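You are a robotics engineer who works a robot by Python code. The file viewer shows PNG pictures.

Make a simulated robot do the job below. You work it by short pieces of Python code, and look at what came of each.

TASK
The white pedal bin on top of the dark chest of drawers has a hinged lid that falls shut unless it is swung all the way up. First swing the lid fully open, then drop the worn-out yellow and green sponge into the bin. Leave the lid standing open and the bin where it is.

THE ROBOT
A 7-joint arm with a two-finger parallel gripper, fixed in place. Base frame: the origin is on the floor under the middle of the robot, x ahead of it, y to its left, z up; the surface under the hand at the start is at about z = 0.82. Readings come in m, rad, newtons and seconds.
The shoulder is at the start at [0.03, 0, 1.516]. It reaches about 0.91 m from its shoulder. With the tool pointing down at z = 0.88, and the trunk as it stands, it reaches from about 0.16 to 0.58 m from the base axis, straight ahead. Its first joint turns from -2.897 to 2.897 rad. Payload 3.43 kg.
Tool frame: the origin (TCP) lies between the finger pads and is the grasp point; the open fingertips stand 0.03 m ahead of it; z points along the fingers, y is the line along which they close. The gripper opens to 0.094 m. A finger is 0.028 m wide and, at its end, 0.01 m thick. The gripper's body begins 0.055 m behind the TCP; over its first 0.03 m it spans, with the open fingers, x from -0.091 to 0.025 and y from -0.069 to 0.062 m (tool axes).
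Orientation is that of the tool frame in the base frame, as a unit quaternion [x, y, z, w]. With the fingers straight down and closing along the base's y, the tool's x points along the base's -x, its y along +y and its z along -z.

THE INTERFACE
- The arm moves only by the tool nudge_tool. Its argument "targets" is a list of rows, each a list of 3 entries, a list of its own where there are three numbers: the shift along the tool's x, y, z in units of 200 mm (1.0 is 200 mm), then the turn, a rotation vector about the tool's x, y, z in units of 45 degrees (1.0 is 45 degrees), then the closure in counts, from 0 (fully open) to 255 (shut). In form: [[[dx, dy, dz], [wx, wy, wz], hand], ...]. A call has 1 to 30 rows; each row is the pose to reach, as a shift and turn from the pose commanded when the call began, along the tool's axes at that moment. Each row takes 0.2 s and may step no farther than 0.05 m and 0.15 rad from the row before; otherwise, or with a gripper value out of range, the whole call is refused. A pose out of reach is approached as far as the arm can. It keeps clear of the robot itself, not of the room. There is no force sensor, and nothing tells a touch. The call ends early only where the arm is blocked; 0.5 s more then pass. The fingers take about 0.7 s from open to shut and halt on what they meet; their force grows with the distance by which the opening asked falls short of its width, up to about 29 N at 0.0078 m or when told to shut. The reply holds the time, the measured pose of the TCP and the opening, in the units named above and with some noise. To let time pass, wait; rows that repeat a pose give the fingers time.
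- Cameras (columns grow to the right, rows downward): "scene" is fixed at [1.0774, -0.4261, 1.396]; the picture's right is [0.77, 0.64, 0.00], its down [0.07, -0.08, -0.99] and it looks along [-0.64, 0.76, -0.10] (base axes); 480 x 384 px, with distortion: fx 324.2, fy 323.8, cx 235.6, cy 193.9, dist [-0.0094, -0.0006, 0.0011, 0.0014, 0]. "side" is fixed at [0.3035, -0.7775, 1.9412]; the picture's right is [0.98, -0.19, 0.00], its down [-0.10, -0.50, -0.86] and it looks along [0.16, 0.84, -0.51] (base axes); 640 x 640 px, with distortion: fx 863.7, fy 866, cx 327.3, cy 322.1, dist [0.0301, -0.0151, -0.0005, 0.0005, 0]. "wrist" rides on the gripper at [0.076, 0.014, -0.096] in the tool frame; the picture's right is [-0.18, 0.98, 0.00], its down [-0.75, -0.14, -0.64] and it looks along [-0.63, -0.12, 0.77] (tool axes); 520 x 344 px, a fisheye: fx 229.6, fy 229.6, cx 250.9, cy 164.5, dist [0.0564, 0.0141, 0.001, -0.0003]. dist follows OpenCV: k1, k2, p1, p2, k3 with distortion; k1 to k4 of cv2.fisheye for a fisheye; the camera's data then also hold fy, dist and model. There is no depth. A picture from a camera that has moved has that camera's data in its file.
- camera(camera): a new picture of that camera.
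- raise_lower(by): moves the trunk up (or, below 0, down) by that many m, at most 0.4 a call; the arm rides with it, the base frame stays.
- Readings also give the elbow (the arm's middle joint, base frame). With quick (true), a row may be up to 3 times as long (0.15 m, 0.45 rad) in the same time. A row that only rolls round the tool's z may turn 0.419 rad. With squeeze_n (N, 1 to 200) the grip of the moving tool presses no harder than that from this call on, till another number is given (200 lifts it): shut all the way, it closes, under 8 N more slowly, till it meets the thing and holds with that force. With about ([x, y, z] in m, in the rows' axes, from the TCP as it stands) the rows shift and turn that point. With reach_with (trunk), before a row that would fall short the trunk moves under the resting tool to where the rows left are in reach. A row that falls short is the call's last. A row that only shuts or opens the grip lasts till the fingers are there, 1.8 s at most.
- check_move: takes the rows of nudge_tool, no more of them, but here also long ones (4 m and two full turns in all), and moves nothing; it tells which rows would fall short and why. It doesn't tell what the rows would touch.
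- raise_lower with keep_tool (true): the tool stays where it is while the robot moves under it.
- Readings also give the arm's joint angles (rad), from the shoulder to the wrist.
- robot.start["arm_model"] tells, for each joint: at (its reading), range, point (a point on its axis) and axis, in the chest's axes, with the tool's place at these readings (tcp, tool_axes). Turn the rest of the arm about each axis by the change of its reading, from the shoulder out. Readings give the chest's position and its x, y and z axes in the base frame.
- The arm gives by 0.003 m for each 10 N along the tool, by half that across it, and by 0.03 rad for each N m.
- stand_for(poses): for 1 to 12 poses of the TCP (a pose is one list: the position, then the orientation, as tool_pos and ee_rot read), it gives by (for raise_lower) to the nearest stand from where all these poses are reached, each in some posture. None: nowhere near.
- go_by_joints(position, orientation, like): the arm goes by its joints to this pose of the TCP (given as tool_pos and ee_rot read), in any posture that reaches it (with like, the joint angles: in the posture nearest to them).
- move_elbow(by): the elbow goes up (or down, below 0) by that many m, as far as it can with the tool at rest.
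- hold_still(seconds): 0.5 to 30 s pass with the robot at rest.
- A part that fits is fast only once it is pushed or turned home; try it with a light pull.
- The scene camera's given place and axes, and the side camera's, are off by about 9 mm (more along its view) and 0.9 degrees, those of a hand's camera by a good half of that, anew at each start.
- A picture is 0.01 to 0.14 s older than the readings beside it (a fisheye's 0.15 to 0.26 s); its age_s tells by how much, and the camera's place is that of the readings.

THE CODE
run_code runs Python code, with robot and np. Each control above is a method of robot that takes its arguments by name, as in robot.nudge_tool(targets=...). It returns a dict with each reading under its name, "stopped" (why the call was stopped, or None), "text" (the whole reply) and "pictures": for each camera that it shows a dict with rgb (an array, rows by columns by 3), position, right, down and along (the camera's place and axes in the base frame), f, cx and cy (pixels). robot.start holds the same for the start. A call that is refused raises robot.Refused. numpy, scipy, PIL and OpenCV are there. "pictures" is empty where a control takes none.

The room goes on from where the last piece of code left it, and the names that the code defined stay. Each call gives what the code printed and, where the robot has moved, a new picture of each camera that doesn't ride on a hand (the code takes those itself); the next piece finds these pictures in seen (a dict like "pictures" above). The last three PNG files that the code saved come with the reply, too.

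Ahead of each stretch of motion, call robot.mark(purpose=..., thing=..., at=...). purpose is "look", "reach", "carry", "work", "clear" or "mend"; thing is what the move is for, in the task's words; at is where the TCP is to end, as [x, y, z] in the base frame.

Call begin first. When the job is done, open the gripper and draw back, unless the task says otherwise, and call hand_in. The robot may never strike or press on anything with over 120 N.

Request:
begin()

```text
The code runs in /workdir/runs/start0.
time: 0.0
tool_pos: [0.464, 0.0858, 1.6703]
ee_rot: [0.001, 1.0, 0.0, 0.0]
grip_width: 0.094
joint angles: [-0.017, 0.187, 0.211, 1.471, -0.038, 1.487, 0.229]
elbow: [0.1342, 0.0095, 1.8667]
trunk travel left (down, up): [-0.525, 0.065]
chest position: [-0.0002, 0.0004, 1.516]
chest axes: [[1.0, -0.0002, -0.0002], [0.0002, 1.0, 0.0], [0.0002, 0.0, 1.0]]
at 0 s; pictures: scene, side
```

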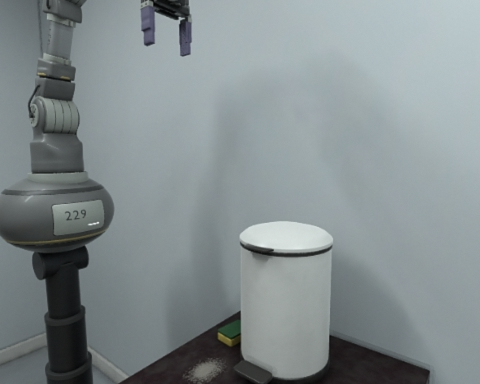

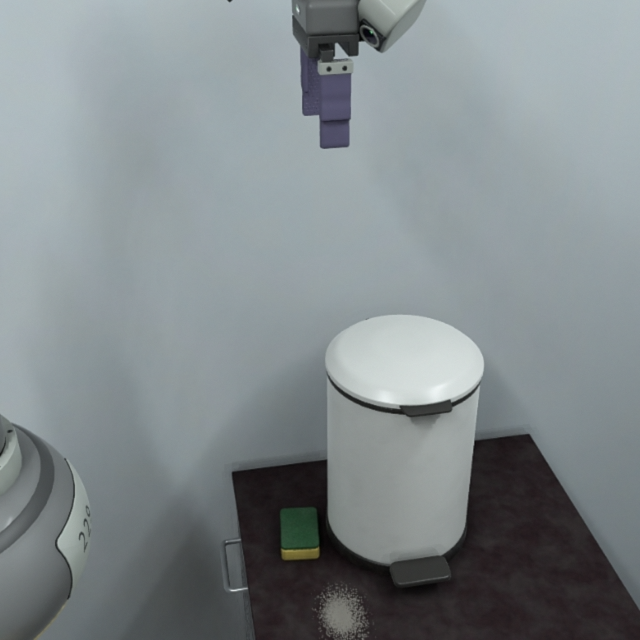

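```python
from PIL import Image
import cv2
print(robot.start.keys())
print(robot.start['arm_model'])
pics={}
for c in ['scene','side','wrist']:
    r=robot.camera(camera=c)
    p=r['pictures'][c]
    pics[c]=p
    print(c,{k:v for k,v in p.items() if k!='rgb'})
print(r['text'])
Image.fromarray(pics['wrist']['rgb']).resize((1040,688),Image.LANCZOS).save('w.png')
Image.fromarray(pics['scene']['rgb']).crop((180,200,380,384)).resize((1000,920),Image.LANCZOS).save('sc.png')
Image.fromarray(pics['side']['rgb']).crop((210,290,550,640)).resize((1020,1050),Image.LANCZOS).save('si.png')
```

```text
dict_keys(['stopped', 'text', 'time', 'tool_pos', 'ee_rot', 'grip_width', 'joint angles', 'elbow', 'trunk travel left (down, up)', 'chest position', 'chest axes', 'pictures', 'arm_model'])
{'at': [-0.01728, 0.18727, 0.21118, 1.47096, -0.0391, 1.48737, 0.22846], 'range': [[-2.86234, 2.86234], [-1.46608, 2.05949], [-2.56563, 2.56563], [0.03491, 2.56563], [-2.86234, 2.86234], [-2.00713, 2.00713], [-3.00197, 3.00197]], 'point': [[0.0297, 0.0, -0.1654], [0.0297, 0.0, 0.0002], [0.05, 0.0003, 0.1075], [0.1333, 0.0096, 0.3511], [0.2411, 0.0331, 0.3795], [0.4628, 0.0846, 0.3605], [0.4629, 0.0846, 0.2905]], 'axis': [[0.0002, 0.0, -1.0], [-0.0173, 0.9999, 0.0], [0.186, 0.0032, 0.9825], [-0.2228, 0.9741, 0.039], [0.9707, 0.2254, -0.0831], [-0.2262, 0.9741, 0.0001], [0.0001, 0.0001, -1.0]], 'slides': [False, False, False, False, False, False, False], 'tcp': [0.4629, 0.0846, 0.1555], 'tool_axes': [[-1.0, 0.0004, -0.0001], [0.0004, 1.0, 0.0001], [0.0001, 0.0001, -1.0]]}
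scene {'position': array([ 1.0774, -0.4261,  1.396 ]), 'right': array([0.7672, 0.6414, 0.    ]), 'down': array([ 0.065 , -0.0778, -0.9948]), 'along': array([-0.6381,  0.7633, -0.1014]), 'f': 324.2, 'cx': 235.6, 'cy': 193.9, 'fy': 323.8, 'dist': array([-0.0094, -0.0006,  0.0011,  0.0014,  0.    ]), 'model': 'radial', 'age_s': 0.085}
side {'position': array([ 0.3035, -0.7775,  1.9412]), 'right': array([ 0.9817, -0.1905,  0.    ]), 'down': array([-0.0978, -0.5037, -0.8583]), 'along': array([ 0.1635,  0.8426, -0.5131]), 'f': 863.7, 'cx': 327.3, 'cy': 322.1, 'fy': 866.0, 'dist': array([ 0.0301, -0.0151, -0.0005,  0.0005,  0.    ]), 'model': 'radial', 'age_s': 0.115}
wrist {'position': array([0.3861, 0.0986, 1.7653]), 'right': array([ 1.853e-01,  9.827e-01, -4.000e-04]), 'down': array([ 0.7543, -0.1419,  0.641 ]), 'along': array([ 0.6299, -0.119 , -0.7676]), 'f': 229.6, 'cx': 250.9, 'cy': 164.5, 'fy': 229.6, 'dist': array([ 0.0564,  0.0141,  0.001 , -0.0003]), 'model': 'fisheye', 'age_s': 0.26}
taken
at 0 s; pictures: w.png, sc.png, si.png
```

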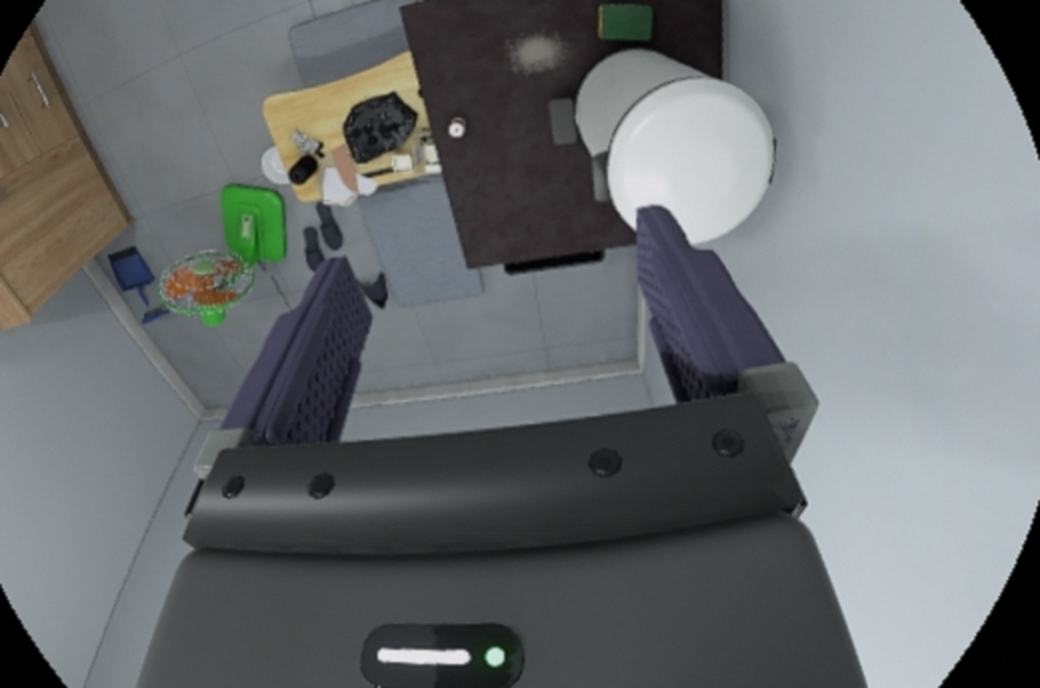

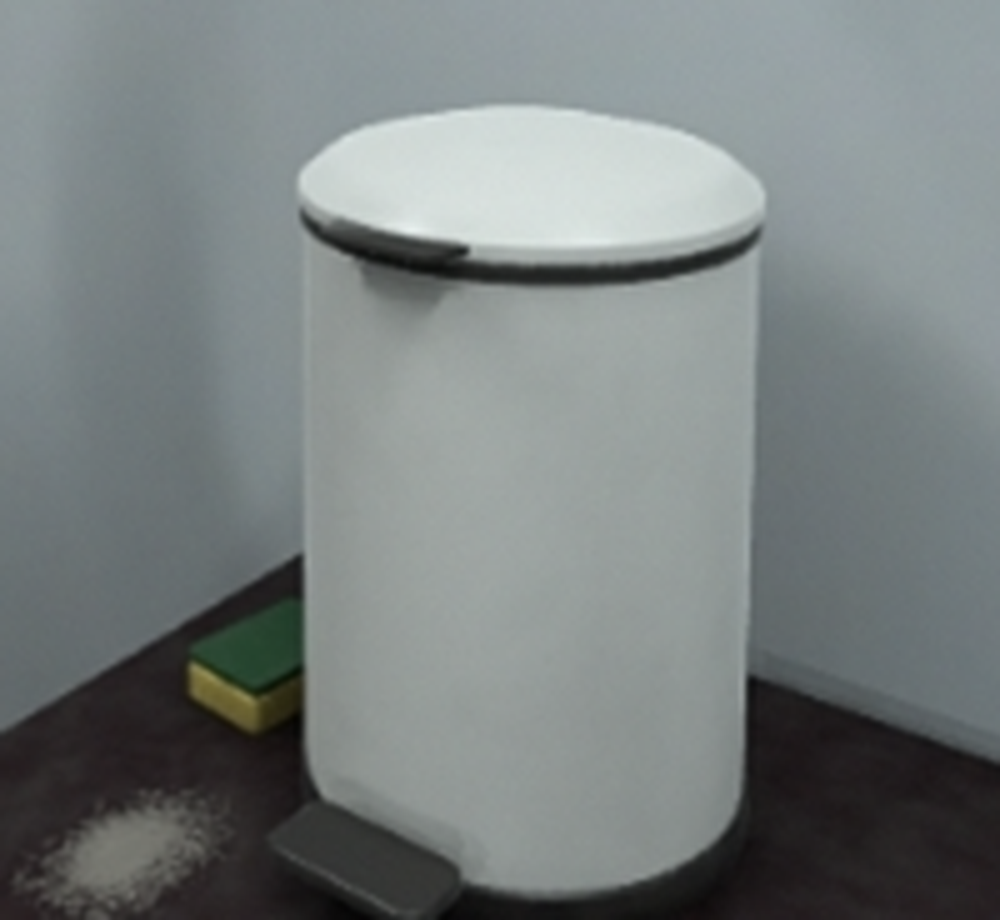

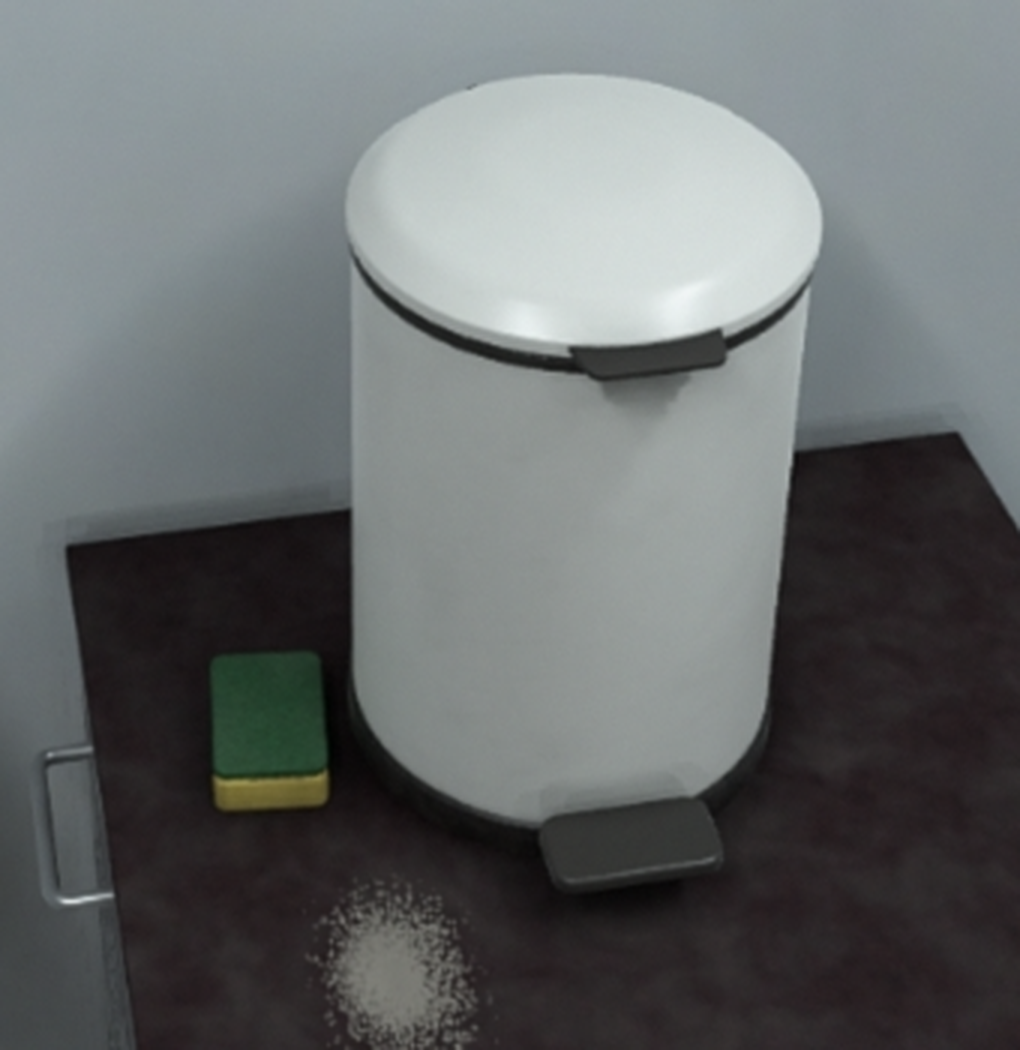

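```python
from scipy.spatial.transform import Rotation as Rot
from scipy.optimize import least_squares
np.set_printoptions(precision=4,suppress=True)
def KD(p):
    return np.array([[p['f'],0,p['cx']],[0,p['fy'],p['cy']],[0,0,1.]]),np.array(p['dist'],float)
def Rc(p):
    R=np.array([p['right'],p['down'],p['along']],float)
    U,_,V=np.linalg.svd(R); return U@V
def ray(p,uv):
    K,D=KD(p); a=np.array(uv,float).reshape(1,1,2)
    n=(cv2.fisheye.undistortPoints(a,K,D) if p['model']=='fisheye' else cv2.undistortPoints(a,K,D)).ravel()
    d=Rc(p).T@np.array([n[0],n[1],1]); return d/np.linalg.norm(d)
def proj(p,X):
    K,D=KD(p); X=np.atleast_2d(np.array(X,float)); Xc=(X-p['position'])@Rc(p).T
    if p['model']=='fisheye':
        r=np.hypot(Xc[:,0],Xc[:,1]); th=np.arctan2(r,Xc[:,2]); td=th*(1+D[0]*th**2+D[1]*th**4+D[2]*th**6+D[3]*th**8)
        return np.c_[K[0,0]*td*Xc[:,0]/r+K[0,2],K[1,1]*td*Xc[:,1]/r+K[1,2]]
    return cv2.projectPoints(Xc,np.zeros(3),np.zeros(3),K,D)[0].reshape(-1,2)
def tri(obs):
    A=np.zeros((3,3));b=np.zeros(3)
    for p,uv in obs:
        d=ray(p,uv);M=np.eye(3)-np.outer(d,d);A+=M;b+=M@p['position']
    X=np.linalg.solve(A,b)
    return X,[np.round(proj(p,X)[0]-uv,1) for p,uv in obs]
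def onz(p,uv,z):
    d=ray(p,uv);return p['position']+d*(z-p['position'][2])/d[2]
def crop(p,box,s,name,pts=None,gamma=1.0,grid=True):
    im=p['rgb'][box[1]:box[3],box[0]:box[2]]
    im=(255*(im/255.)**gamma).astype(np.uint8)
    im=cv2.resize(im,None,fx=s,fy=s,interpolation=cv2.INTER_CUBIC).copy()
    if grid:
        for u in range((box[0]+9)//10*10,box[2],10):
            x=int((u-box[0]+.5)*s);cv2.line(im,(x,0),(x,8),(255,0,0),1);cv2.putText(im,str(u),(x-12,20),0,0.35,(255,0,0))
        for v in range((box[1]+9)//10*10,box[3],10):
            y=int((v-box[1]+.5)*s);cv2.line(im,(0,y),(8,y),(255,0,0),1);cv2.putText(im,str(v),(10,y+4),0,0.35,(255,0,0))
    if pts is not None:
        for u,v in proj(p,pts):
            cv2.circle(im,(int((u-box[0]+.5)*s),int((v-box[1]+.5)*s)),2,(255,0,255),-1)
    Image.fromarray(im).save(name)
sc,si,w0=pics['scene'],pics['side'],pics['wrist']
def fsc(x,y): return (180+x/5-.5,200+y/5-.5)
def fsi(x,y): return (210+x/3-.5,290+y/3-.5)
def fw(x,y): return (x/2-.5,y/2-.5)
print('tab L outer',tri([(sc,fsc(320,233)),(si,fsi(596,378)),(w0,fw(593,156))]))
print('tab R outer',tri([(sc,fsc(432,262)),(si,fsi(727,362)),(w0,fw(597,200))]))
print('sponge near L top',tri([(sc,fsc(190,652)),(si,fsi(214,773)),(w0,fw(602,5))]))
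print('sponge near R top',tri([(sc,fsc(256,688)),(si,fsi(328,768)),(w0,fw(602,40))]))
print('sponge near R bot',tri([(sc,fsc(256,732)),(si,fsi(328,804))]))
print('pedal L',tri([(sc,fsc(268,842)),(si,fsi(555,885)),(w0,fw(549,101))]))
print('pile',tri([(sc,fsc(128,855)),(si,fsi(392,972)),(w0,fw(537,52))]))
crop(w0,(260,0,400,140),7,'w.png',gamma=0.7)
crop(sc,(230,210,340,270),9,'sc.png')
crop(si,(315,305,495,425),6,'si.png')
```

```text
tab L outer (array([0.5995, 0.1767, 1.19  ]), [array([0.4, 0.1]), array([-4.9,  1.2]), array([-0.1,  2.6])])
tab R outer (array([0.6648, 0.1774, 1.188 ]), [array([ 0.4, -0.1]), array([-5. ,  2.2]), array([0. , 2.6])])
sponge near L top (array([0.4233, 0.2684, 0.8762]), [array([-0.1,  0.1]), array([-2.3,  0. ]), array([0. , 1.1])])
sponge near R top (array([0.4855, 0.2595, 0.8784]), [array([0.1, 0.4]), array([-2.8, -0.7]), array([-0.3,  1.1])])
sponge near R bot (array([0.4891, 0.2539, 0.8554]), [array([-0.2,  0.3]), array([ 0. , -0.6])])
pedal L (array([0.5863, 0.1492, 0.8826]), [array([-0.5,  0.5]), array([-3.3, -0. ]), array([0.3, 1.5])])
pile (array([0.4968, 0.1426, 0.8416]), [array([ 0.3, -0.2]), array([-3.7,  0.9]), array([0. , 1.5])])
at 0 s; pictures: w.png, sc.png, si.png
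```

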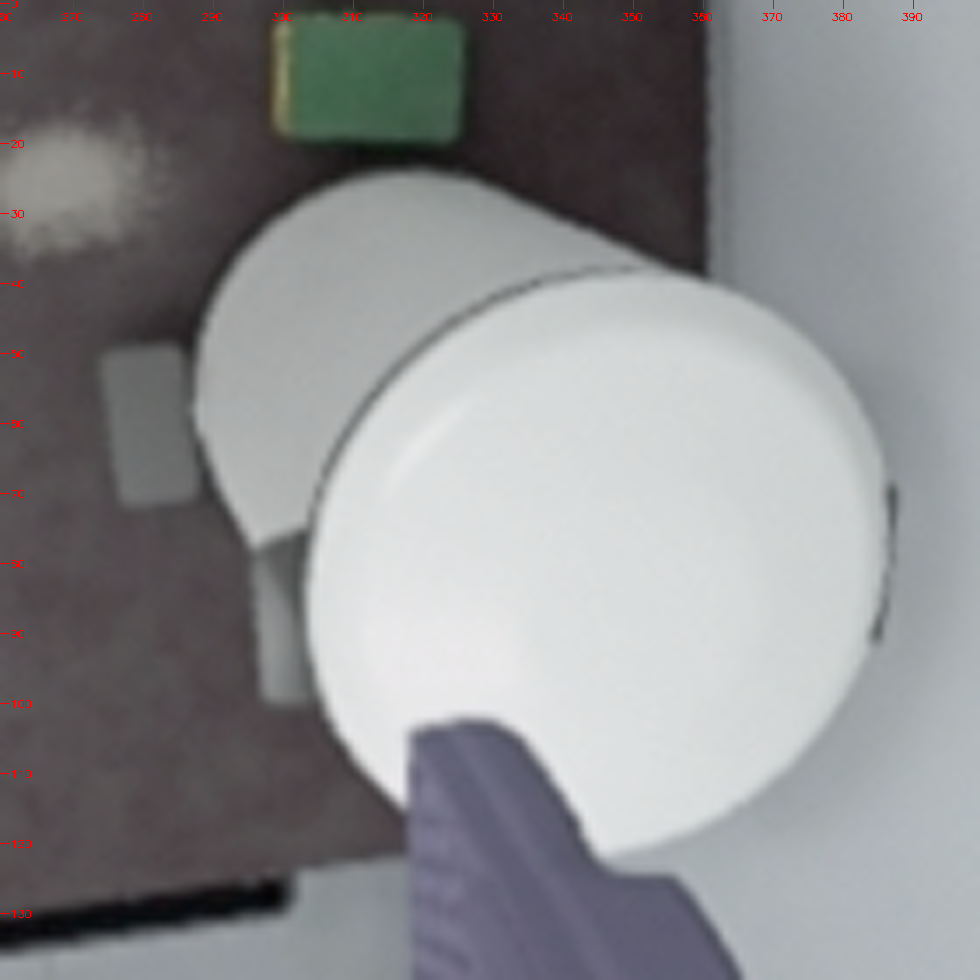

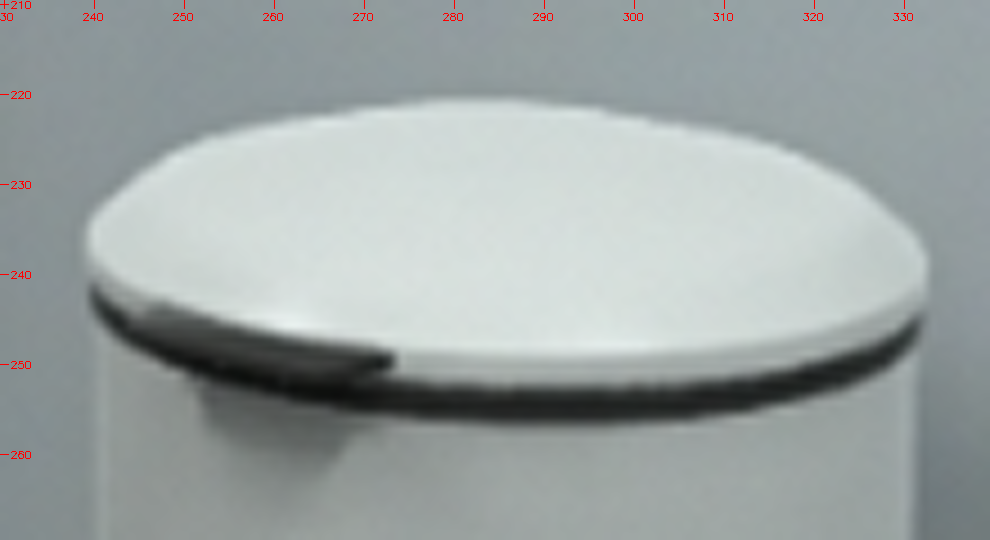

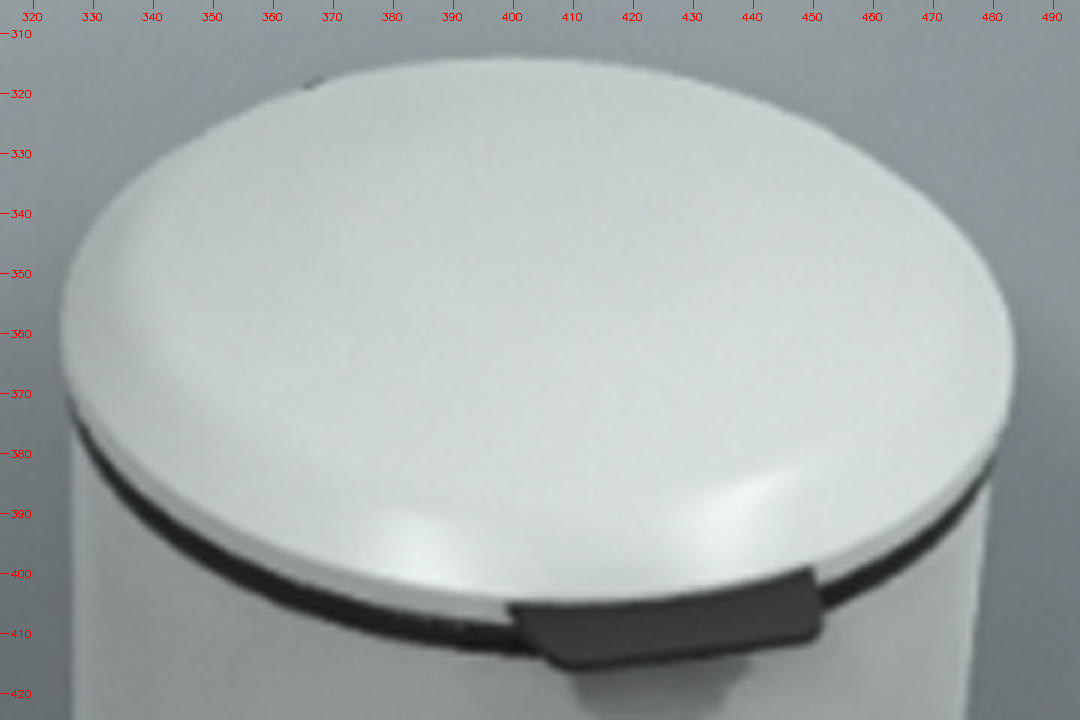

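```python
T=np.array(robot.start['tool_pos'])
tips=[T+[sx*0.014,sy*yy,-0.03] for sx in(-1,1) for sy in(-1,1) for yy in(.047,.057)]
crop(sc,(130,0,210,70),12,'sc.png',pts=tips)
crop(si,(280,40,380,160),8,'si.png',pts=tips)
crop(si,(215,420,560,640),3,'si2.png',gamma=0.6)
```

```text
at 0 s; pictures: sc.png, si.png, si2.png
```

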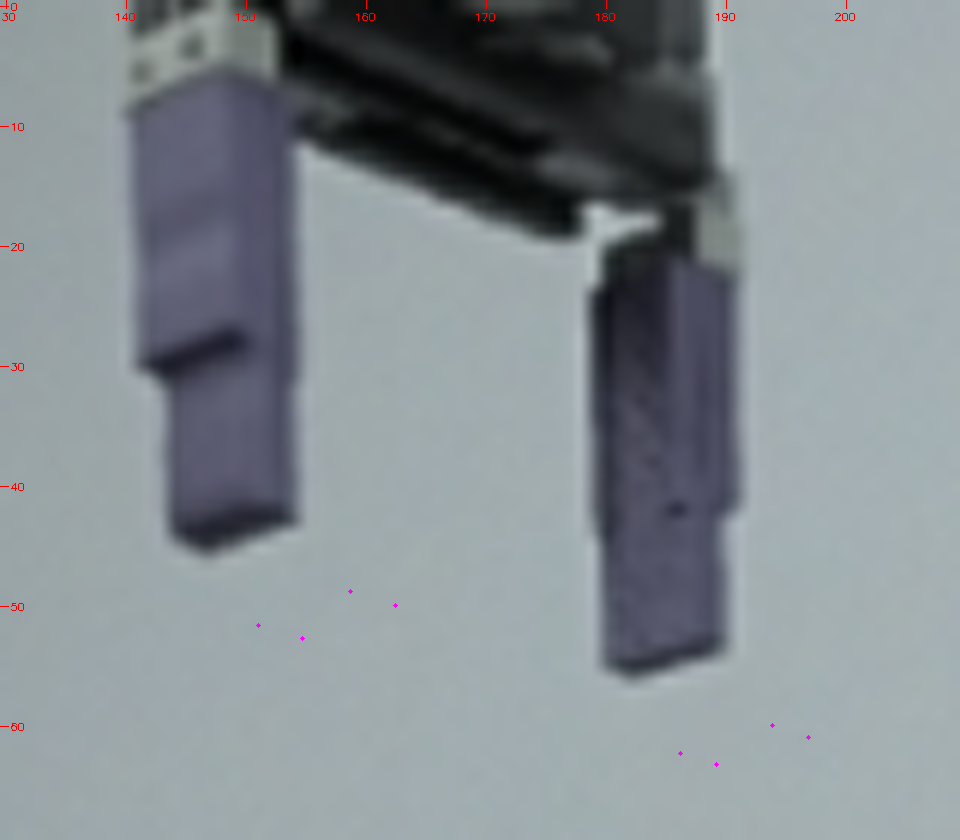

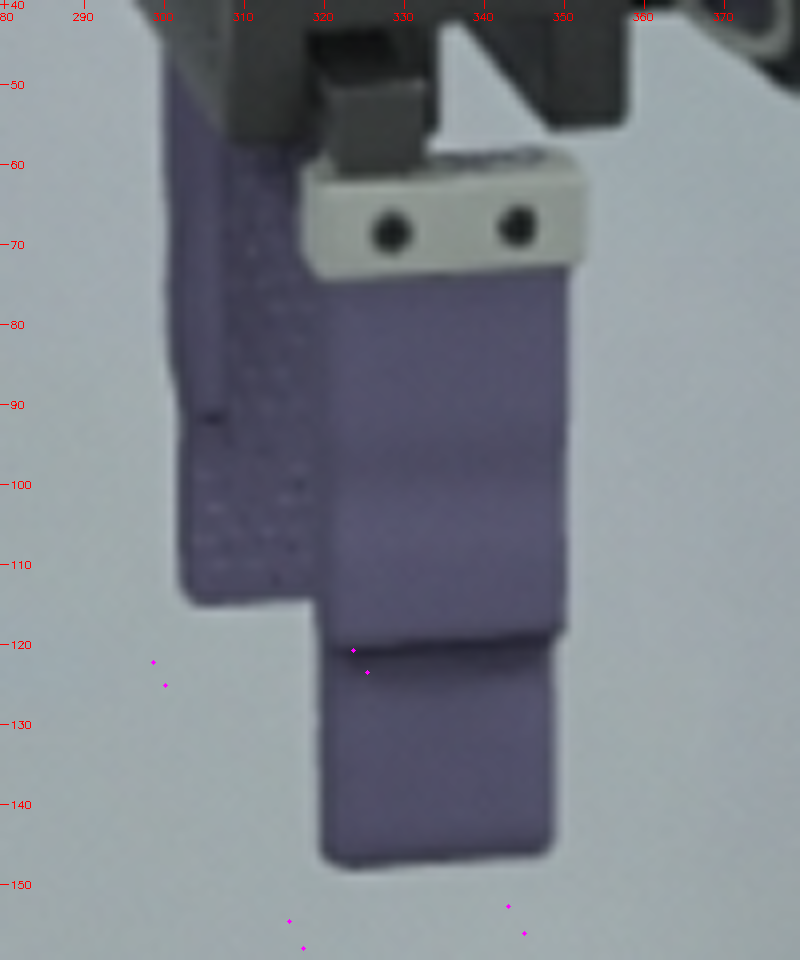

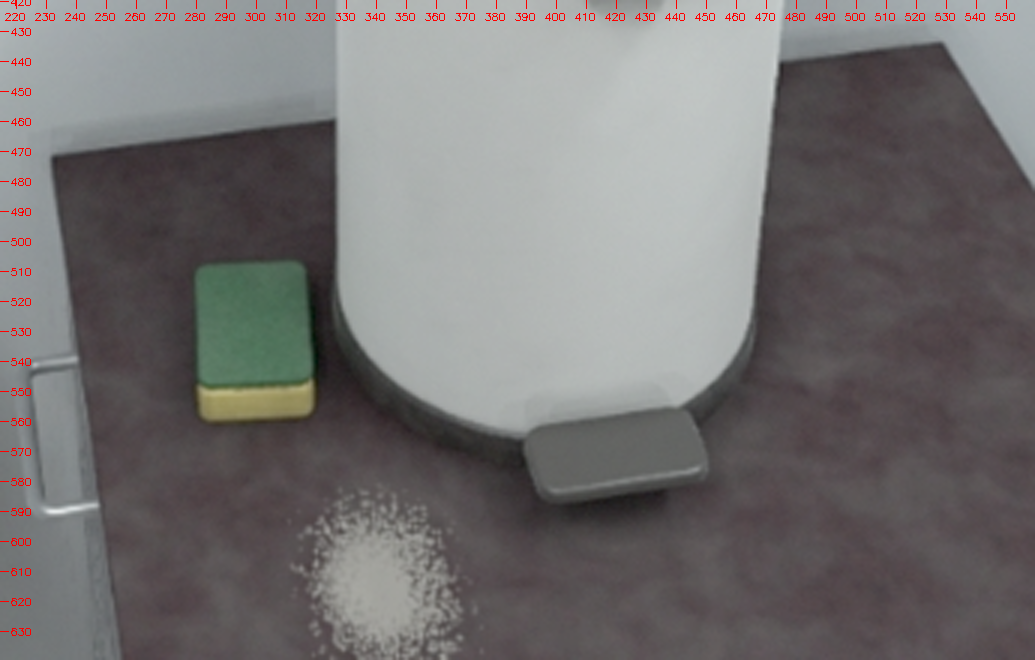

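```python
crop(w0,(130,90,380,230),4,'w.png',pts=tips,gamma=0.7)
crop(sc,(110,300,440,384),3,'sc.png',gamma=0.6)
crop(w0,(190,0,380,145),6,'w2.png',gamma=0.6)
print(proj(w0,tips))
```

```text
[[178.3813 128.2443]
 [164.8226 131.0778]
 [326.0887 103.714 ]
 [341.7262 101.785 ]
 [192.4904 161.2542]
 [179.874  163.2628]
 [326.0795 141.2718]
 [340.1938 139.2969]]
at 0 s; pictures: w.png, sc.png, w2.png
```

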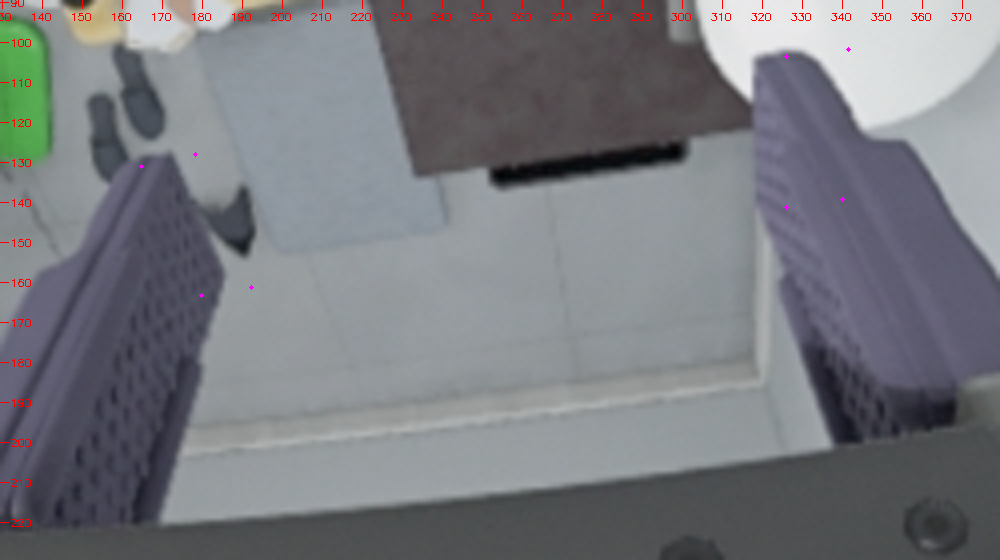

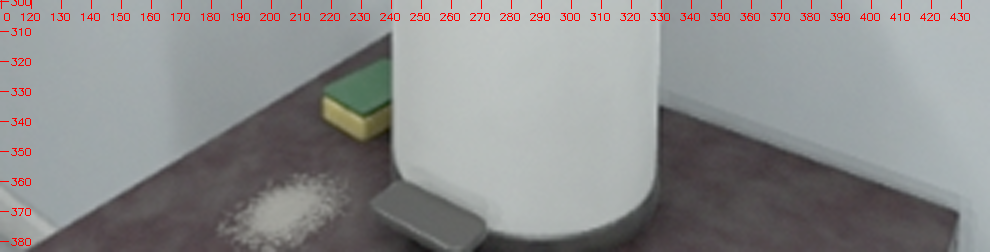

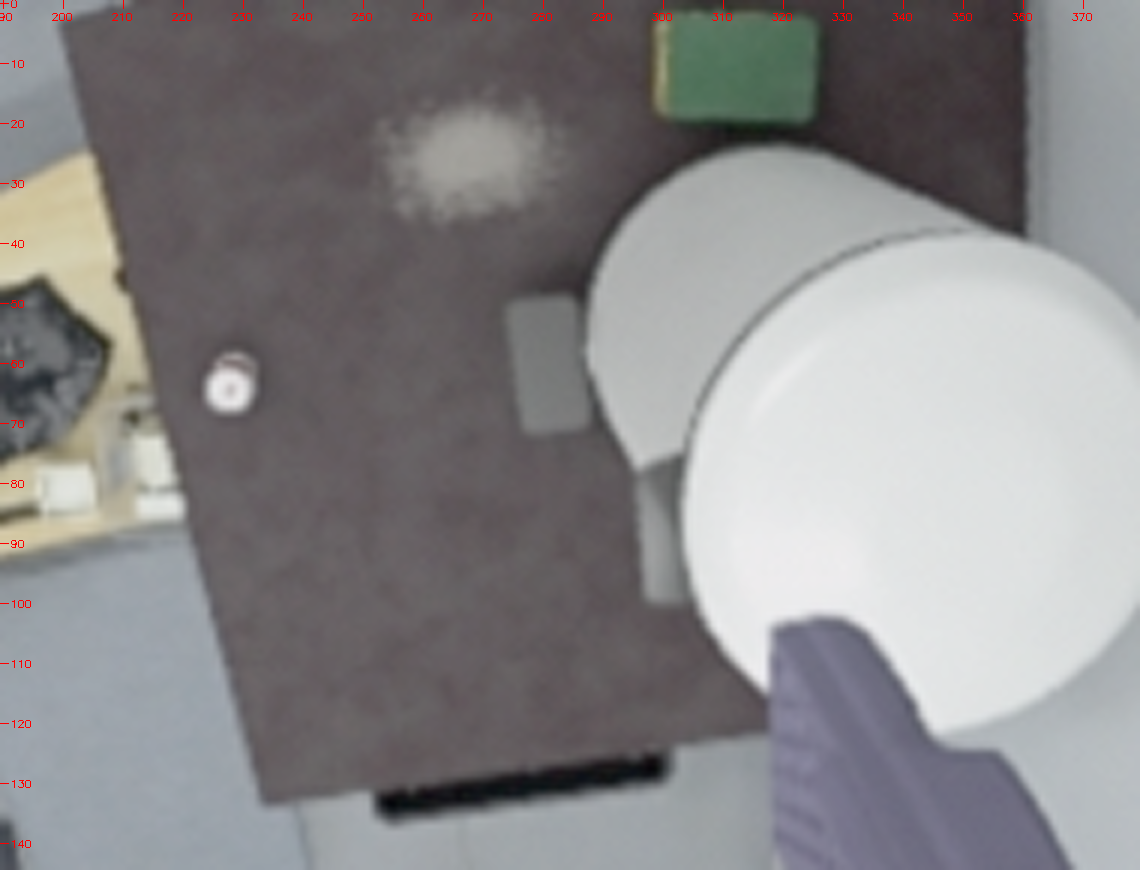

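```python
def corr(p,x,Rt=None):
    q=dict(p); R=Rc(p)
    dp,dr=x[:3],x[3:6]
    if Rt is not None: dp=Rt@dp; dr=Rt@dr
    R2=R@Rot.from_rotvec(dr).as_matrix().T
    q['position']=p['position']+dp; q['right'],q['down'],q['along']=R2; return q
R0=Rot.from_quat(robot.start['ee_rot']).as_matrix()
def s2(x,y): return (215+x/3-.5,420+y/3-.5)
def s6(x,y): return (315+x/6-.5,305+y/6-.5)
def c9(x,y): return (230+x/9-.5,210+y/9-.5)
def c3(x,y): return (110+x/3-.5,300+y/3-.5)
def w7(x,y): return (260+x/7-.5,y/7-.5)
def w6(x,y): return (190+x/6-.5,y/6-.5)
known=[('sc',T+[0,-.052,-.03],(148.9,43.5),.5),('sc',T+[0,.052,-.03],(184.9,54.2),.5),
       ('si',T+[0,-.056,-.03],(334.2,147.3),.8),('si',T+[-.014,.047,-.03],(302,115.2),1.),
       ('w',T+[-.014,-.047,-.03],(172.5,127.2),1.5),('w',T+[.014,-.047,-.03],(186,159),2),('w',T+[-.014,.047,-.03],(318,102.5),1.5)]
free={'tabL':[('sc',c9(122,318),1.2),('si',s6(562,668),1.),('w',w7(250,548),.6)],
      'tabR':[('sc',c9(350,373),1.2),('si',s6(826,636),1.),('w',w7(262,708),.6)],
      'tabLi':[('si',s6(507,604),.6),('w',w7(308,526),.6),('sc',c9(158,302),1.2)],
      'tabRi':[('si',s6(812,567),.6),('sc',c9(396,354),.7)],
      'spNL':[('sc',fsc(188,652),.7),('si',s2(198,386),.8),('w',w6(665,11),.7)],
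      'spNR':[('sc',fsc(256,690),.7),('si',s2(315,381),.8),('w',w6(668,122),.7)],
      'spFL':[('si',s2(194,265),.8),('w',w6(820,14),.7)],
      'spFR':[('si',s2(305,260),.8),('w',w6(818,126),.7)],
      'pedL':[('sc',fsc(264,840),1),('si',s2(541,495),1.2),('w',w6(503,298),.7)],
      'pedR':[('sc',fsc(425,917),1.5),('si',s2(713,470),1.2),('w',w6(521,438),.7)],
      'pile':[('sc',fsc(128,855),1),('si',fsi(392,972),2),('w',w6(470,156),1)],
      'cFR':[('sc',c3(958,212),.6),('si',s2(942,42),.6)],
      'hingeL':[('si',s6(303,88),1.),('w',w7(896,484),.7)]}
# contours: circle with (radius,z) -> pixel lists
ring={'ringtop':[('sc',[c9(*a) for a in [(93,283),(450,378),(520,385),(600,386),(700,381),(800,366),(860,347),(905,322)]]),
                 ('si',[s6(*a) for a in [(80,420),(140,485),(220,545),(300,582),(400,611),(480,622),(850,577),(920,535),(970,487)]]),
                 ('w',[w7(*a) for a in [(320,492),(355,415),(410,355),(480,305),(560,278),(630,268)]])],
      'basetop':[('sc',[fsc(*a) for a in [(312,780),(500,890),(580,893),(660,877),(720,840)]]),
                 ('si',[s2(*a) for a in [(345,318),(380,365),(440,408),(510,431),(725,380),(748,335)]]),
                 ('w',[w6(*a) for a in [(588,330),(605,260),(650,195),(710,155),(770,143)]])]}
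edges=[('sc',c3(60,238),'L'),('sc',c3(390,32),'L'),('si',s2(52,156),'L'),('si',s2(121,655),'L'),
       ('si',s2(52,156),'F'),('si',s2(334,120),'F'),('si',s2(942,42),'F'),('sc',c3(660,106),'F'),('sc',c3(958,212),'F'),('w',w6(1026,20),'F'),('w',w6(1026,220),'F'),
       ('si',s2(942,42),'R'),('si',s2(1033,190),'R'),('sc',c3(958,212),'R'),('w',w6(262,805),'R'),('w',w6(760,733),'R'),
       ('w',w6(262,805),'N'),('w',w6(60,20),'N')]
names=list(free)
def unpack(x):
    C={'sc':corr(sc,x[:6]),'si':corr(si,x[6:12]),'w':corr(w0,x[12:18],R0)}
    g=x[18:30]; P=dict(zip(names,x[30:].reshape(-1,3))); return C,g,P
def res(x):
    C,g,P=unpack(x); r=[]
    r+=list(x[:3]/.007)+list(x[3:6]/.011)+list(x[6:9]/.007)+list(x[9:12]/.011)+list(x[12:15]/.0035)+list(x[15:18]/.006)
    for c,X,uv,s in known: r+=list((proj(C[c],X)[0]-uv)/s)
    for n in names:
        for c,uv,s in free[n]: r+=list((proj(C[c],P[n])[0]-uv)/s)
    cx,cy,r1,z1,r2,z2,zt,xl,yf,xr,yn,yaw=g
    for k,(rr,zz) in zip(ring,[(r1,z1),(r2,z2)]):
        for c,L in ring[k]:
            for uv in L:
                X=onz(C[c],uv,zz); d=X[:2]-[cx,cy]; a=np.arctan2(d[1],d[0])
                aa=a+np.linspace(-.5,.5,41); Q=proj(C[c],np.c_[cx+rr*np.cos(aa),cy+rr*np.sin(aa),zz+0*aa])
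                i=np.clip(np.argmin(np.linalg.norm(Q-uv,axis=1)),1,39); t=Q[i+1]-Q[i-1]; t/=np.linalg.norm(t)
                e=np.array(uv)-Q[i]; r.append((e[0]*t[1]-e[1]*t[0])/.8)
    for c,uv,k in edges:
        X=onz(C[c],uv,zt); u=X[0]*np.cos(yaw)+X[1]*np.sin(yaw); v=-X[0]*np.sin(yaw)+X[1]*np.cos(yaw)
        r.append({'L':u-xl,'R':u-xr,'F':v-yf,'N':v-yn}[k]/.003)
    r+=[(P['tabL'][2]-P['tabR'][2])/.001,(P['tabLi'][2]-P['tabRi'][2])/.001,(P['pedL'][2]-P['pedR'][2])/.001,(P['pile'][2]-zt-.002)/.003,(P['cFR'][2]-zt)/.001]
    r+=[(P[k][2]-P['spNL'][2])/.001 for k in('spNR','spFL','spFR')]
    return np.array(r)
x0=np.r_[np.zeros(18),[.63,.31,.115,1.18,.115,.86,.83,.36,.5,.9,-.2,0],np.array([tri([({'sc':sc,'si':si,'w':w0}[c],uv) for c,uv,s in free[n]])[0] for n in names]).ravel()]
S=least_squares(res,x0,loss='soft_l1',f_scale=2,x_scale=.01,diff_step=None)
C,g,P=unpack(S.x); print(S.cost,len(S.fun)); print(S.x[:18].reshape(3,6)); print(g)
cov=np.linalg.inv(S.jac.T@S.jac); sd=np.sqrt(np.diag(cov)); print(sd[18:30])
for i,n in enumerate(names): print(n,P[n],sd[30+3*i:33+3*i])
print(np.round(S.fun,1))
```

```text
20.91794854699124 165
[[ 0.0002 -0.0019  0.0026 -0.0252 -0.0073 -0.0169]
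 [ 0.0007  0.005  -0.002  -0.0092  0.0074  0.001 ]
 [-0.0002  0.0042 -0.0018 -0.001  -0.0036 -0.005 ]]
[ 0.6371  0.3294  0.1263  1.1652  0.1246  0.8411  0.809   0.357   0.531
  0.9691 -0.0875 -0.0037]
[0.002  0.0031 0.0014 0.0031 0.0014 0.0053 0.0057 0.0033 0.0057 0.0044
 0.0048 0.0051]
tabL [0.6033 0.1843 1.1707] [0.0019 0.0025 0.0032]
tabR [0.6712 0.1843 1.1706] [0.0022 0.0027 0.0032]
tabLi [0.5967 0.2084 1.172 ] [0.0017 0.0025 0.0031]
tabRi [0.6748 0.2096 1.1717] [0.002  0.0028 0.0031]
spNL [0.4206 0.2812 0.8426] [0.0023 0.0036 0.0053]
spNR [0.4863 0.2727 0.8429] [0.0023 0.0036 0.0053]
spFL [0.4317 0.3776 0.8427] [0.0025 0.0042 0.0053]
spFR [0.4989 0.3698 0.8425] [0.0026 0.0042 0.0053]
pedL [0.5872 0.1551 0.8569] [0.0024 0.0034 0.0053]
pedR [0.6831 0.1545 0.8569] [0.0027 0.0036 0.0053]
pile [0.4971 0.1502 0.8117] [0.0029 0.0038 0.0059]
cFR [0.9716 0.5278 0.809 ] [0.0042 0.006  0.0058]
hingeL [0.602  0.4536 1.1732] [0.0028 0.0054 0.0051]
[ 0.  -0.3  0.4 -2.3 -0.7 -1.5  0.1  0.7 -0.3 -0.8  0.7  0.1 -0.1  1.2
 -0.5 -0.2 -0.6 -0.8  0.8 -0.2 -0.3 -0.2 -0.5 -0.1  0.6  0.2 -0.1 -0.3
  0.3  0.2 -0.1 -0.  -0.1  1.2 -0.3 -0.3 -0.1  0.3 -1.9  0.4  0.7 -0.5
  0.4 -0.2  0.1  0.4  0.7 -0.  -0.3  0.1  0.2 -0.2 -0.3 -0.3 -0.4 -0.
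  0.2 -0.1  0.3 -0.1  0.5  1.1  0.1 -0.6 -0.9 -1.3 -0.1  0.   0.   0.1
  0.5 -0.5 -0.6 -1.1 -0.3  0.1 -0.1 -0.1  0.2  0.3 -0.9  0.8  0.1 -0.4
  0.4  0.   0.5 -0.2  0.   0.7  0.  -0.3  0.2 -0.2 -0.   0.2 -0.1  0.1
  0.   0.2  0.   0.5 -0.1 -0.2 -0.4 -0.4 -0.   0.5 -0.4  0.9  0.2 -0.
 -0.2  0.1 -0.5  0.   0.6  0.1 -0.6 -0.2 -0.3  0.2 -0.2 -0.5 -0.2 -0.1
 -0.   0.3 -0.3  1.   0.4 -0.  -1.9  0.6  0.7  0.8  0.2 -0.6 -0.8  1.
 -1.   0.1 -0.1  0.3  0.2  0.2 -0.4 -0.2  0.  -0.2  0.2  0.2  0.1 -0.3
 -0.3 -0.1  0.1  0.2  0.3 -0.   0.3 -0.   0.2  0.  -0.1]
at 0 s; pictures: none, as the robot has not moved
```

```python
from scipy.spatial.transform import Slerp
from scipy.interpolate import CubicSpline, PchipInterpolator
def Rtool(yaw,pitch,roll=0):
    # yaw: heading of the fingers, pitch: below the horizontal; tool x points down/back
    y,p=np.radians([yaw,pitch])
    z=np.array([np.cos(y)*np.cos(p),np.sin(y)*np.cos(p),-np.sin(p)]); yy=np.array([-np.sin(y),np.cos(y),0]); x=np.cross(yy,z)
    return np.c_[x,yy,z]@Rot.from_euler('z',roll,degrees=True).as_matrix()
cmd={'p':np.array([0.463,0.085,1.6712]),'R':Rot.from_quat([0,1,0,0]).as_matrix()}
def rows_of(poses,base=None):
    b=base or cmd; out=[]
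    for p,R,h in poses:
        out.append([list(map(float,b['R'].T@(np.array(p)-b['p'])/.2)),list(map(float,Rot.from_matrix(b['R'].T@R).as_rotvec()/(np.pi/4))),int(round(h))])
    return out
H=np.array([.637,.457,1.168])
def tip_on(theta,r,off=0):
    t=np.radians(theta); return H+r*np.array([0,-np.cos(t),np.sin(t)])+off*np.array([0,np.sin(t),np.cos(t)])
def tcp_for(pt,R): # pt: upper edge of the shut fingertips
    return pt-R@np.array([-.014,0,.03])
Rl=Rtool(70,0)
poses=[(tcp_for(np.array([.637,.14,1.155]),Rl),Rl,255),(tcp_for(np.array([.637,.197,1.155]),Rl),Rl,255)]
poses+=[(tcp_for(tip_on(t,.26),Rl),Rl,255) for t in(10,30,50,70,90,105)]
Rs=Rtool(80,55)
poses+=[(np.array([.5,.25,1.35]),Rtool(75,30),30),(np.array([.44,.22,1.0]),Rs,30),(np.array([.456,.30,.83]),Rs,30),(np.array([.44,.22,1.0]),Rs,30),(np.array([.46,.22,1.28]),Rs,30),(np.array([.63,.31,1.25]),Rs,30)]
r=robot.check_move(targets=rows_of(poses)); print(r['text'])
r=robot.stand_for(poses=[list(map(float,np.r_[p,Rot.from_matrix(R).as_quat()])) for p,R,h in poses[:8]+poses[10:11]+poses[-1:]]); print(r['text'])
print('small bottle',onz(C['w'],(228.3,61),g[6]), onz(C['w'],(228,64.5),g[6]+.08))
print('wall foot', onz(C['w'],(319,186),0))
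```

```text
would fall short: row 11 (row 11: joint 2 at its end (1 is at the shoulder); short by 0.006 m and 0.0 rad; another posture of the arm reaches the last pose; with reach_with the robot looks for a place from which the rows are in reach)
by: -0.2
small bottle [ 0.6129 -0.0324  0.809 ] [ 0.6073 -0.0253  0.889 ]
wall foot [2.2979 0.5333 0.    ]
at 0 s; pictures: scene, side
```

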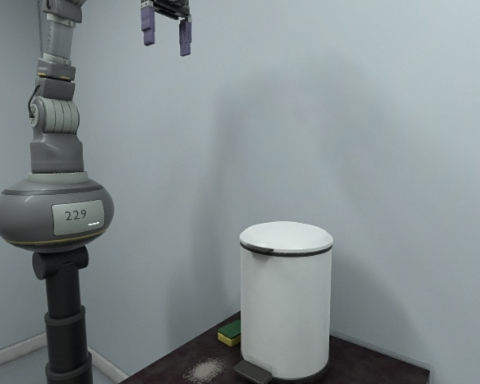

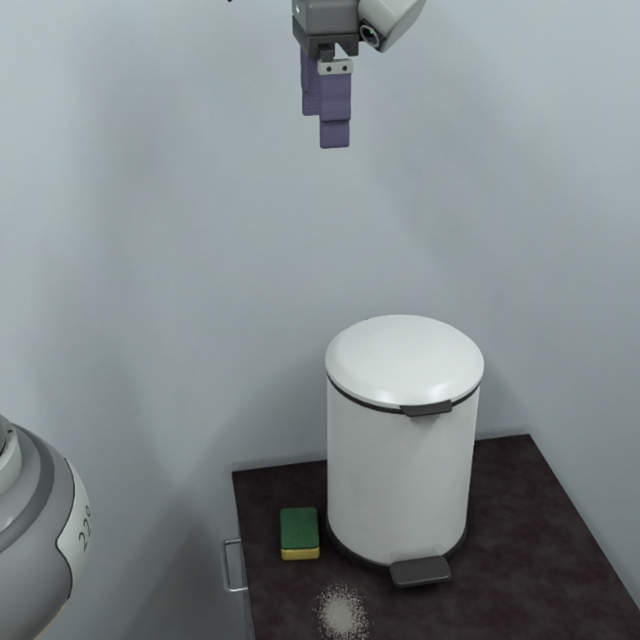

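```python
AM=robot.start['arm_model']; q0=np.array(AM['at']); lim=np.array(AM['range'])
def fk(q,chest):
    R=np.eye(3);t=np.zeros(3);pts=[];ax=[]
    for i in range(7):
        a=np.array(AM['axis'][i]);a=a/np.linalg.norm(a);p=np.array(AM['point'][i])
        pts.append(R@p+t+chest);ax.append(R@a)
        Ri=Rot.from_rotvec(a*(q[i]-q0[i])).as_matrix(); t=t+R@(p-Ri@p); R=R@Ri
    return R@np.array(AM['tcp'])+t+chest,R@np.array(AM['tool_axes']).T,np.array(pts),np.array(ax)
def ik(q,p,Rg,chest):
    q=q.copy()
    for _ in range(60):
        t,R,pts,ax=fk(q,chest)
        e=np.r_[p-t,Rot.from_matrix(Rg@R.T).as_rotvec()*.3]
        if np.linalg.norm(e)<1e-4:break
        J=np.r_[np.cross(ax,t-pts).T,ax.T*.3]
        q=np.clip(q+J.T@np.linalg.solve(J@J.T+1e-4*np.eye(6),e),lim[:,0],lim[:,1])
    return q,np.linalg.norm(e)
def sim(poses,q,chest,start):
    p0,Ra=start
    for p,R,h in poses:
        sl=Slerp([0,1],Rot.from_matrix([Ra,R]))
        for s in np.linspace(0,1,12)[1:]: q,e=ik(q,p0+(p-p0)*s,sl(s).as_matrix(),chest)
        pts=fk(q,chest)[2]; print(np.round(p,3),np.round(q,2),round(e,4),'elb',np.round(pts[3],2),'wr',np.round(pts[5],2)); p0,Ra=p,R
for dz in(-.2,-.28):
    print(dz); sim(poses,q0,np.array([0,0,1.516+dz]),(cmd['p']+[0,0,dz],cmd['R']))
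```

```text
-0.2
[0.627 0.112 1.141] [ 0.6   1.32  0.67  1.51  1.24  1.   -2.65] 0.0 elb [ 0.34 -0.18  1.38] wr [ 0.56 -0.08  1.14]
[0.627 0.169 1.141] [ 0.53  1.34  0.73  1.54  1.32  0.91 -2.72] 0.0 elb [ 0.35 -0.16  1.37] wr [ 0.56 -0.02  1.14]
[0.627 0.173 1.199] [ 0.56  1.22  0.77  1.61  1.35  0.88 -2.67] 0.0 elb [ 0.34 -0.16  1.42] wr [ 0.56 -0.02  1.2 ]
[0.627 0.204 1.284] [ 0.55  1.06  0.85  1.66  1.42  0.81 -2.58] 0.0001 elb [ 0.33 -0.15  1.47] wr [0.56 0.01 1.28]
[0.627 0.262 1.353] [ 0.47  0.95  0.93  1.64  1.5   0.71 -2.51] 0.0001 elb [ 0.32 -0.11  1.51] wr [0.56 0.07 1.35]
[0.627 0.34  1.398] [ 0.33  0.92  0.97  1.55  1.57  0.58 -2.48] 0.0001 elb [ 0.33 -0.07  1.52] wr [0.56 0.15 1.4 ]
[0.627 0.429 1.414] [ 0.13  0.96  0.98  1.39  1.62  0.45 -2.49] 0.0001 elb [ 0.34 -0.01  1.51] wr [0.56 0.24 1.41]
[0.627 0.496 1.405] [-0.04  1.04  0.97  1.23  1.63  0.38 -2.51] 0.0001 elb [0.35 0.04 1.48] wr [0.56 0.3  1.41]
[0.5  0.25 1.35] [ 0.45  0.44  0.78  1.96  1.17  0.65 -2.01] 0.0 elb [ 0.2  -0.05  1.63] wr [0.45 0.08 1.45]
[0.44 0.22 1.  ] [ 0.4   1.2   0.77  2.04  1.16 -0.11 -2.64] 0.0 elb [ 0.36 -0.11  1.42] wr [0.42 0.1  1.17]
[0.456 0.3   0.83 ] [ 0.19  1.7   0.77  1.57  1.   -0.18 -2.67] 0.0 elb [ 0.39 -0.04  1.24] wr [0.44 0.18 1.  ]
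[0.44 0.22 1.  ] [ 0.4   1.2   0.78  2.04  1.16 -0.11 -2.65] 0.0 elb [ 0.36 -0.11  1.42] wr [0.42 0.1  1.17]
[0.46 0.22 1.28] [-0.1   0.33  0.18  2.    0.8   0.71 -1.73] 0.0 elb [0.18 0.02 1.65] wr [0.44 0.1  1.45]
[0.63 0.31 1.25] [-0.28  0.83  0.08  1.2   0.62  0.89 -1.42] 0.0 elb [0.31 0.08 1.53] wr [0.61 0.19 1.42]
-0.28
[0.627 0.112 1.141] [ 0.56  1.1   0.61  1.6   1.37  1.07 -2.59] 0.0001 elb [ 0.33 -0.16  1.38] wr [ 0.56 -0.08  1.14]
[0.627 0.169 1.141] [ 0.49  1.11  0.65  1.63  1.45  0.98 -2.65] 0.0 elb [ 0.34 -0.14  1.37] wr [ 0.56 -0.02  1.14]
[0.627 0.173 1.199] [ 0.51  0.99  0.69  1.66  1.47  0.96 -2.57] 0.0 elb [ 0.32 -0.13  1.41] wr [ 0.56 -0.02  1.2 ]
[0.627 0.204 1.284] [ 0.48  0.83  0.75  1.66  1.51  0.91 -2.43] 0.0001 elb [ 0.3  -0.11  1.46] wr [0.56 0.01 1.28]
[0.627 0.262 1.353] [ 0.4   0.74  0.79  1.59  1.55  0.81 -2.3 ] 0.0001 elb [ 0.28 -0.08  1.49] wr [0.56 0.07 1.35]
[0.627 0.34  1.398] [ 0.24  0.72  0.81  1.47  1.56  0.67 -2.21] 0.0 elb [ 0.29 -0.03  1.49] wr [0.56 0.15 1.4 ]
[0.627 0.429 1.414] [ 0.03  0.78  0.8   1.29  1.54  0.52 -2.16] 0.0 elb [0.31 0.02 1.48] wr [0.56 0.24 1.41]
[0.627 0.496 1.405] [-0.14  0.87  0.78  1.13  1.5   0.43 -2.13] 0.0001 elb [0.32 0.07 1.45] wr [0.56 0.3  1.41]
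[0.5  0.25 1.35] [ 0.31  0.27  0.59  1.85  1.12  0.84 -1.79] 0.0 elb [ 0.16 -0.02  1.58] wr [0.45 0.08 1.45]
[0.44 0.22 1.  ] [ 0.23  0.85  0.59  2.12  1.17  0.16 -2.41] 0.0 elb [ 0.32 -0.05  1.45] wr [0.42 0.1  1.17]
[0.456 0.3   0.83 ] [ 0.2   1.49  0.78  1.76  1.03 -0.19 -2.55] 0.0 elb [ 0.39 -0.05  1.24] wr [0.44 0.18 1.  ]
[0.44 0.22 1.  ] [ 0.22  0.84  0.57  2.12  1.21  0.17 -2.44] 0.0 elb [ 0.32 -0.04  1.46] wr [0.42 0.1  1.17]
[0.46 0.22 1.28] [-0.09  0.22  0.19  1.88  0.68  0.88 -1.53] 0.0 elb [0.14 0.02 1.58] wr [0.44 0.1  1.45]
[0.63 0.31 1.25] [-0.25  0.76  0.13  1.09  0.51  1.03 -1.27] 0.0 elb [0.3  0.07 1.47] wr [0.61 0.19 1.42]
at 0 s; pictures: none, as the robot has not moved
```

```python
def tcp_for(pt,R): return pt-R@np.array([0,.010,.03])
Rl=Rtool(87,0,90); print(Rl)
poses=[(tcp_for(np.array([.637,.14,1.155]),Rl),Rl,255),(tcp_for(np.array([.637,.197,1.155]),Rl),Rl,255)]
poses+=[(tcp_for(tip_on(t,.26),Rl),Rl,255) for t in(10,30,50,70,90,105)]
Rs=Rtool(80,55,180)
poses+=[(np.array([.55,.25,1.35]),Rtool(85,15,115),30),(np.array([.44,.22,1.0]),Rs,30),(np.array([.456,.30,.83]),Rs,30),(np.array([.44,.22,1.0]),Rs,30),(np.array([.46,.22,1.28]),Rs,30),(np.array([.63,.31,1.25]),Rs,30)]
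for dz in(-.24,):
    print(dz); sim(poses,q0,np.array([0,0,1.516+dz]),(cmd['p']+[0,0,dz],cmd['R']))
```

```text
[[-0.9986 -0.      0.0523]
 [ 0.0523  0.      0.9986]
 [-0.      1.      0.    ]]
-0.24
[0.635 0.11  1.145] [ 0.44  1.27  0.51  1.22  1.08  1.36 -0.77] 0.0001 elb [ 0.36 -0.14  1.35] wr [ 0.62 -0.09  1.15]
[0.635 0.167 1.145] [ 0.37  1.27  0.55  1.26  1.13  1.26 -0.8 ] 0.0 elb [ 0.37 -0.11  1.35] wr [ 0.62 -0.04  1.15]
[0.635 0.171 1.203] [ 0.38  1.15  0.57  1.31  1.15  1.25 -0.74] 0.0 elb [ 0.36 -0.11  1.4 ] wr [ 0.62 -0.03  1.2 ]
[0.635 0.202 1.288] [ 0.36  1.    0.62  1.34  1.2   1.21 -0.62] 0.0001 elb [ 0.34 -0.09  1.45] wr [ 0.62 -0.    1.29]
[0.635 0.26  1.357] [ 0.27  0.91  0.66  1.3   1.24  1.13 -0.51] 0.0001 elb [ 0.33 -0.06  1.48] wr [0.62 0.06 1.36]
[0.635 0.338 1.402] [ 0.13  0.89  0.67  1.19  1.25  1.03 -0.4 ] 0.0001 elb [ 0.33 -0.02  1.48] wr [0.62 0.13 1.4 ]
[0.635 0.427 1.418] [-0.07  0.95  0.65  1.    1.22  0.92 -0.29] 0.0 elb [0.34 0.04 1.46] wr [0.62 0.22 1.42]
[0.635 0.494 1.409] [-0.23  1.05  0.61  0.79  1.18  0.87 -0.21] 0.0 elb [0.35 0.1  1.43] wr [0.62 0.29 1.41]
[0.55 0.25 1.35] [ 0.32  0.59  0.59  1.69  1.24  1.02 -0.1 ] 0.0 elb [ 0.25 -0.05  1.56] wr [0.53 0.05 1.4 ]
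[0.44 0.22 1.  ] [0.08 0.9  0.4  2.09 1.61 0.27 0.3 ] 0.0001 elb [ 0.34 -0.01  1.47] wr [0.42 0.1  1.17]
[0.456 0.3   0.83 ] [-0.18  1.37  0.29  1.67  2.01  0.31 -0.04] 0.0 elb [0.39 0.08 1.31] wr [0.44 0.18 1.  ]
[0.44 0.22 1.  ] [0.12 0.91 0.44 2.09 1.6  0.23 0.3 ] 0.0001 elb [ 0.34 -0.02  1.47] wr [0.42 0.1  1.17]
[0.46 0.22 1.28] [-0.16  0.26  0.11  1.95  0.76  0.81  1.5 ] 0.0 elb [0.16 0.02 1.62] wr [0.44 0.1  1.45]
[0.63 0.31 1.25] [-0.3   0.79  0.05  1.15  0.61  0.97  1.78] 0.0 elb [0.3  0.09 1.51] wr [0.61 0.19 1.42]
at 0 s; pictures: none, as the robot has not moved
```

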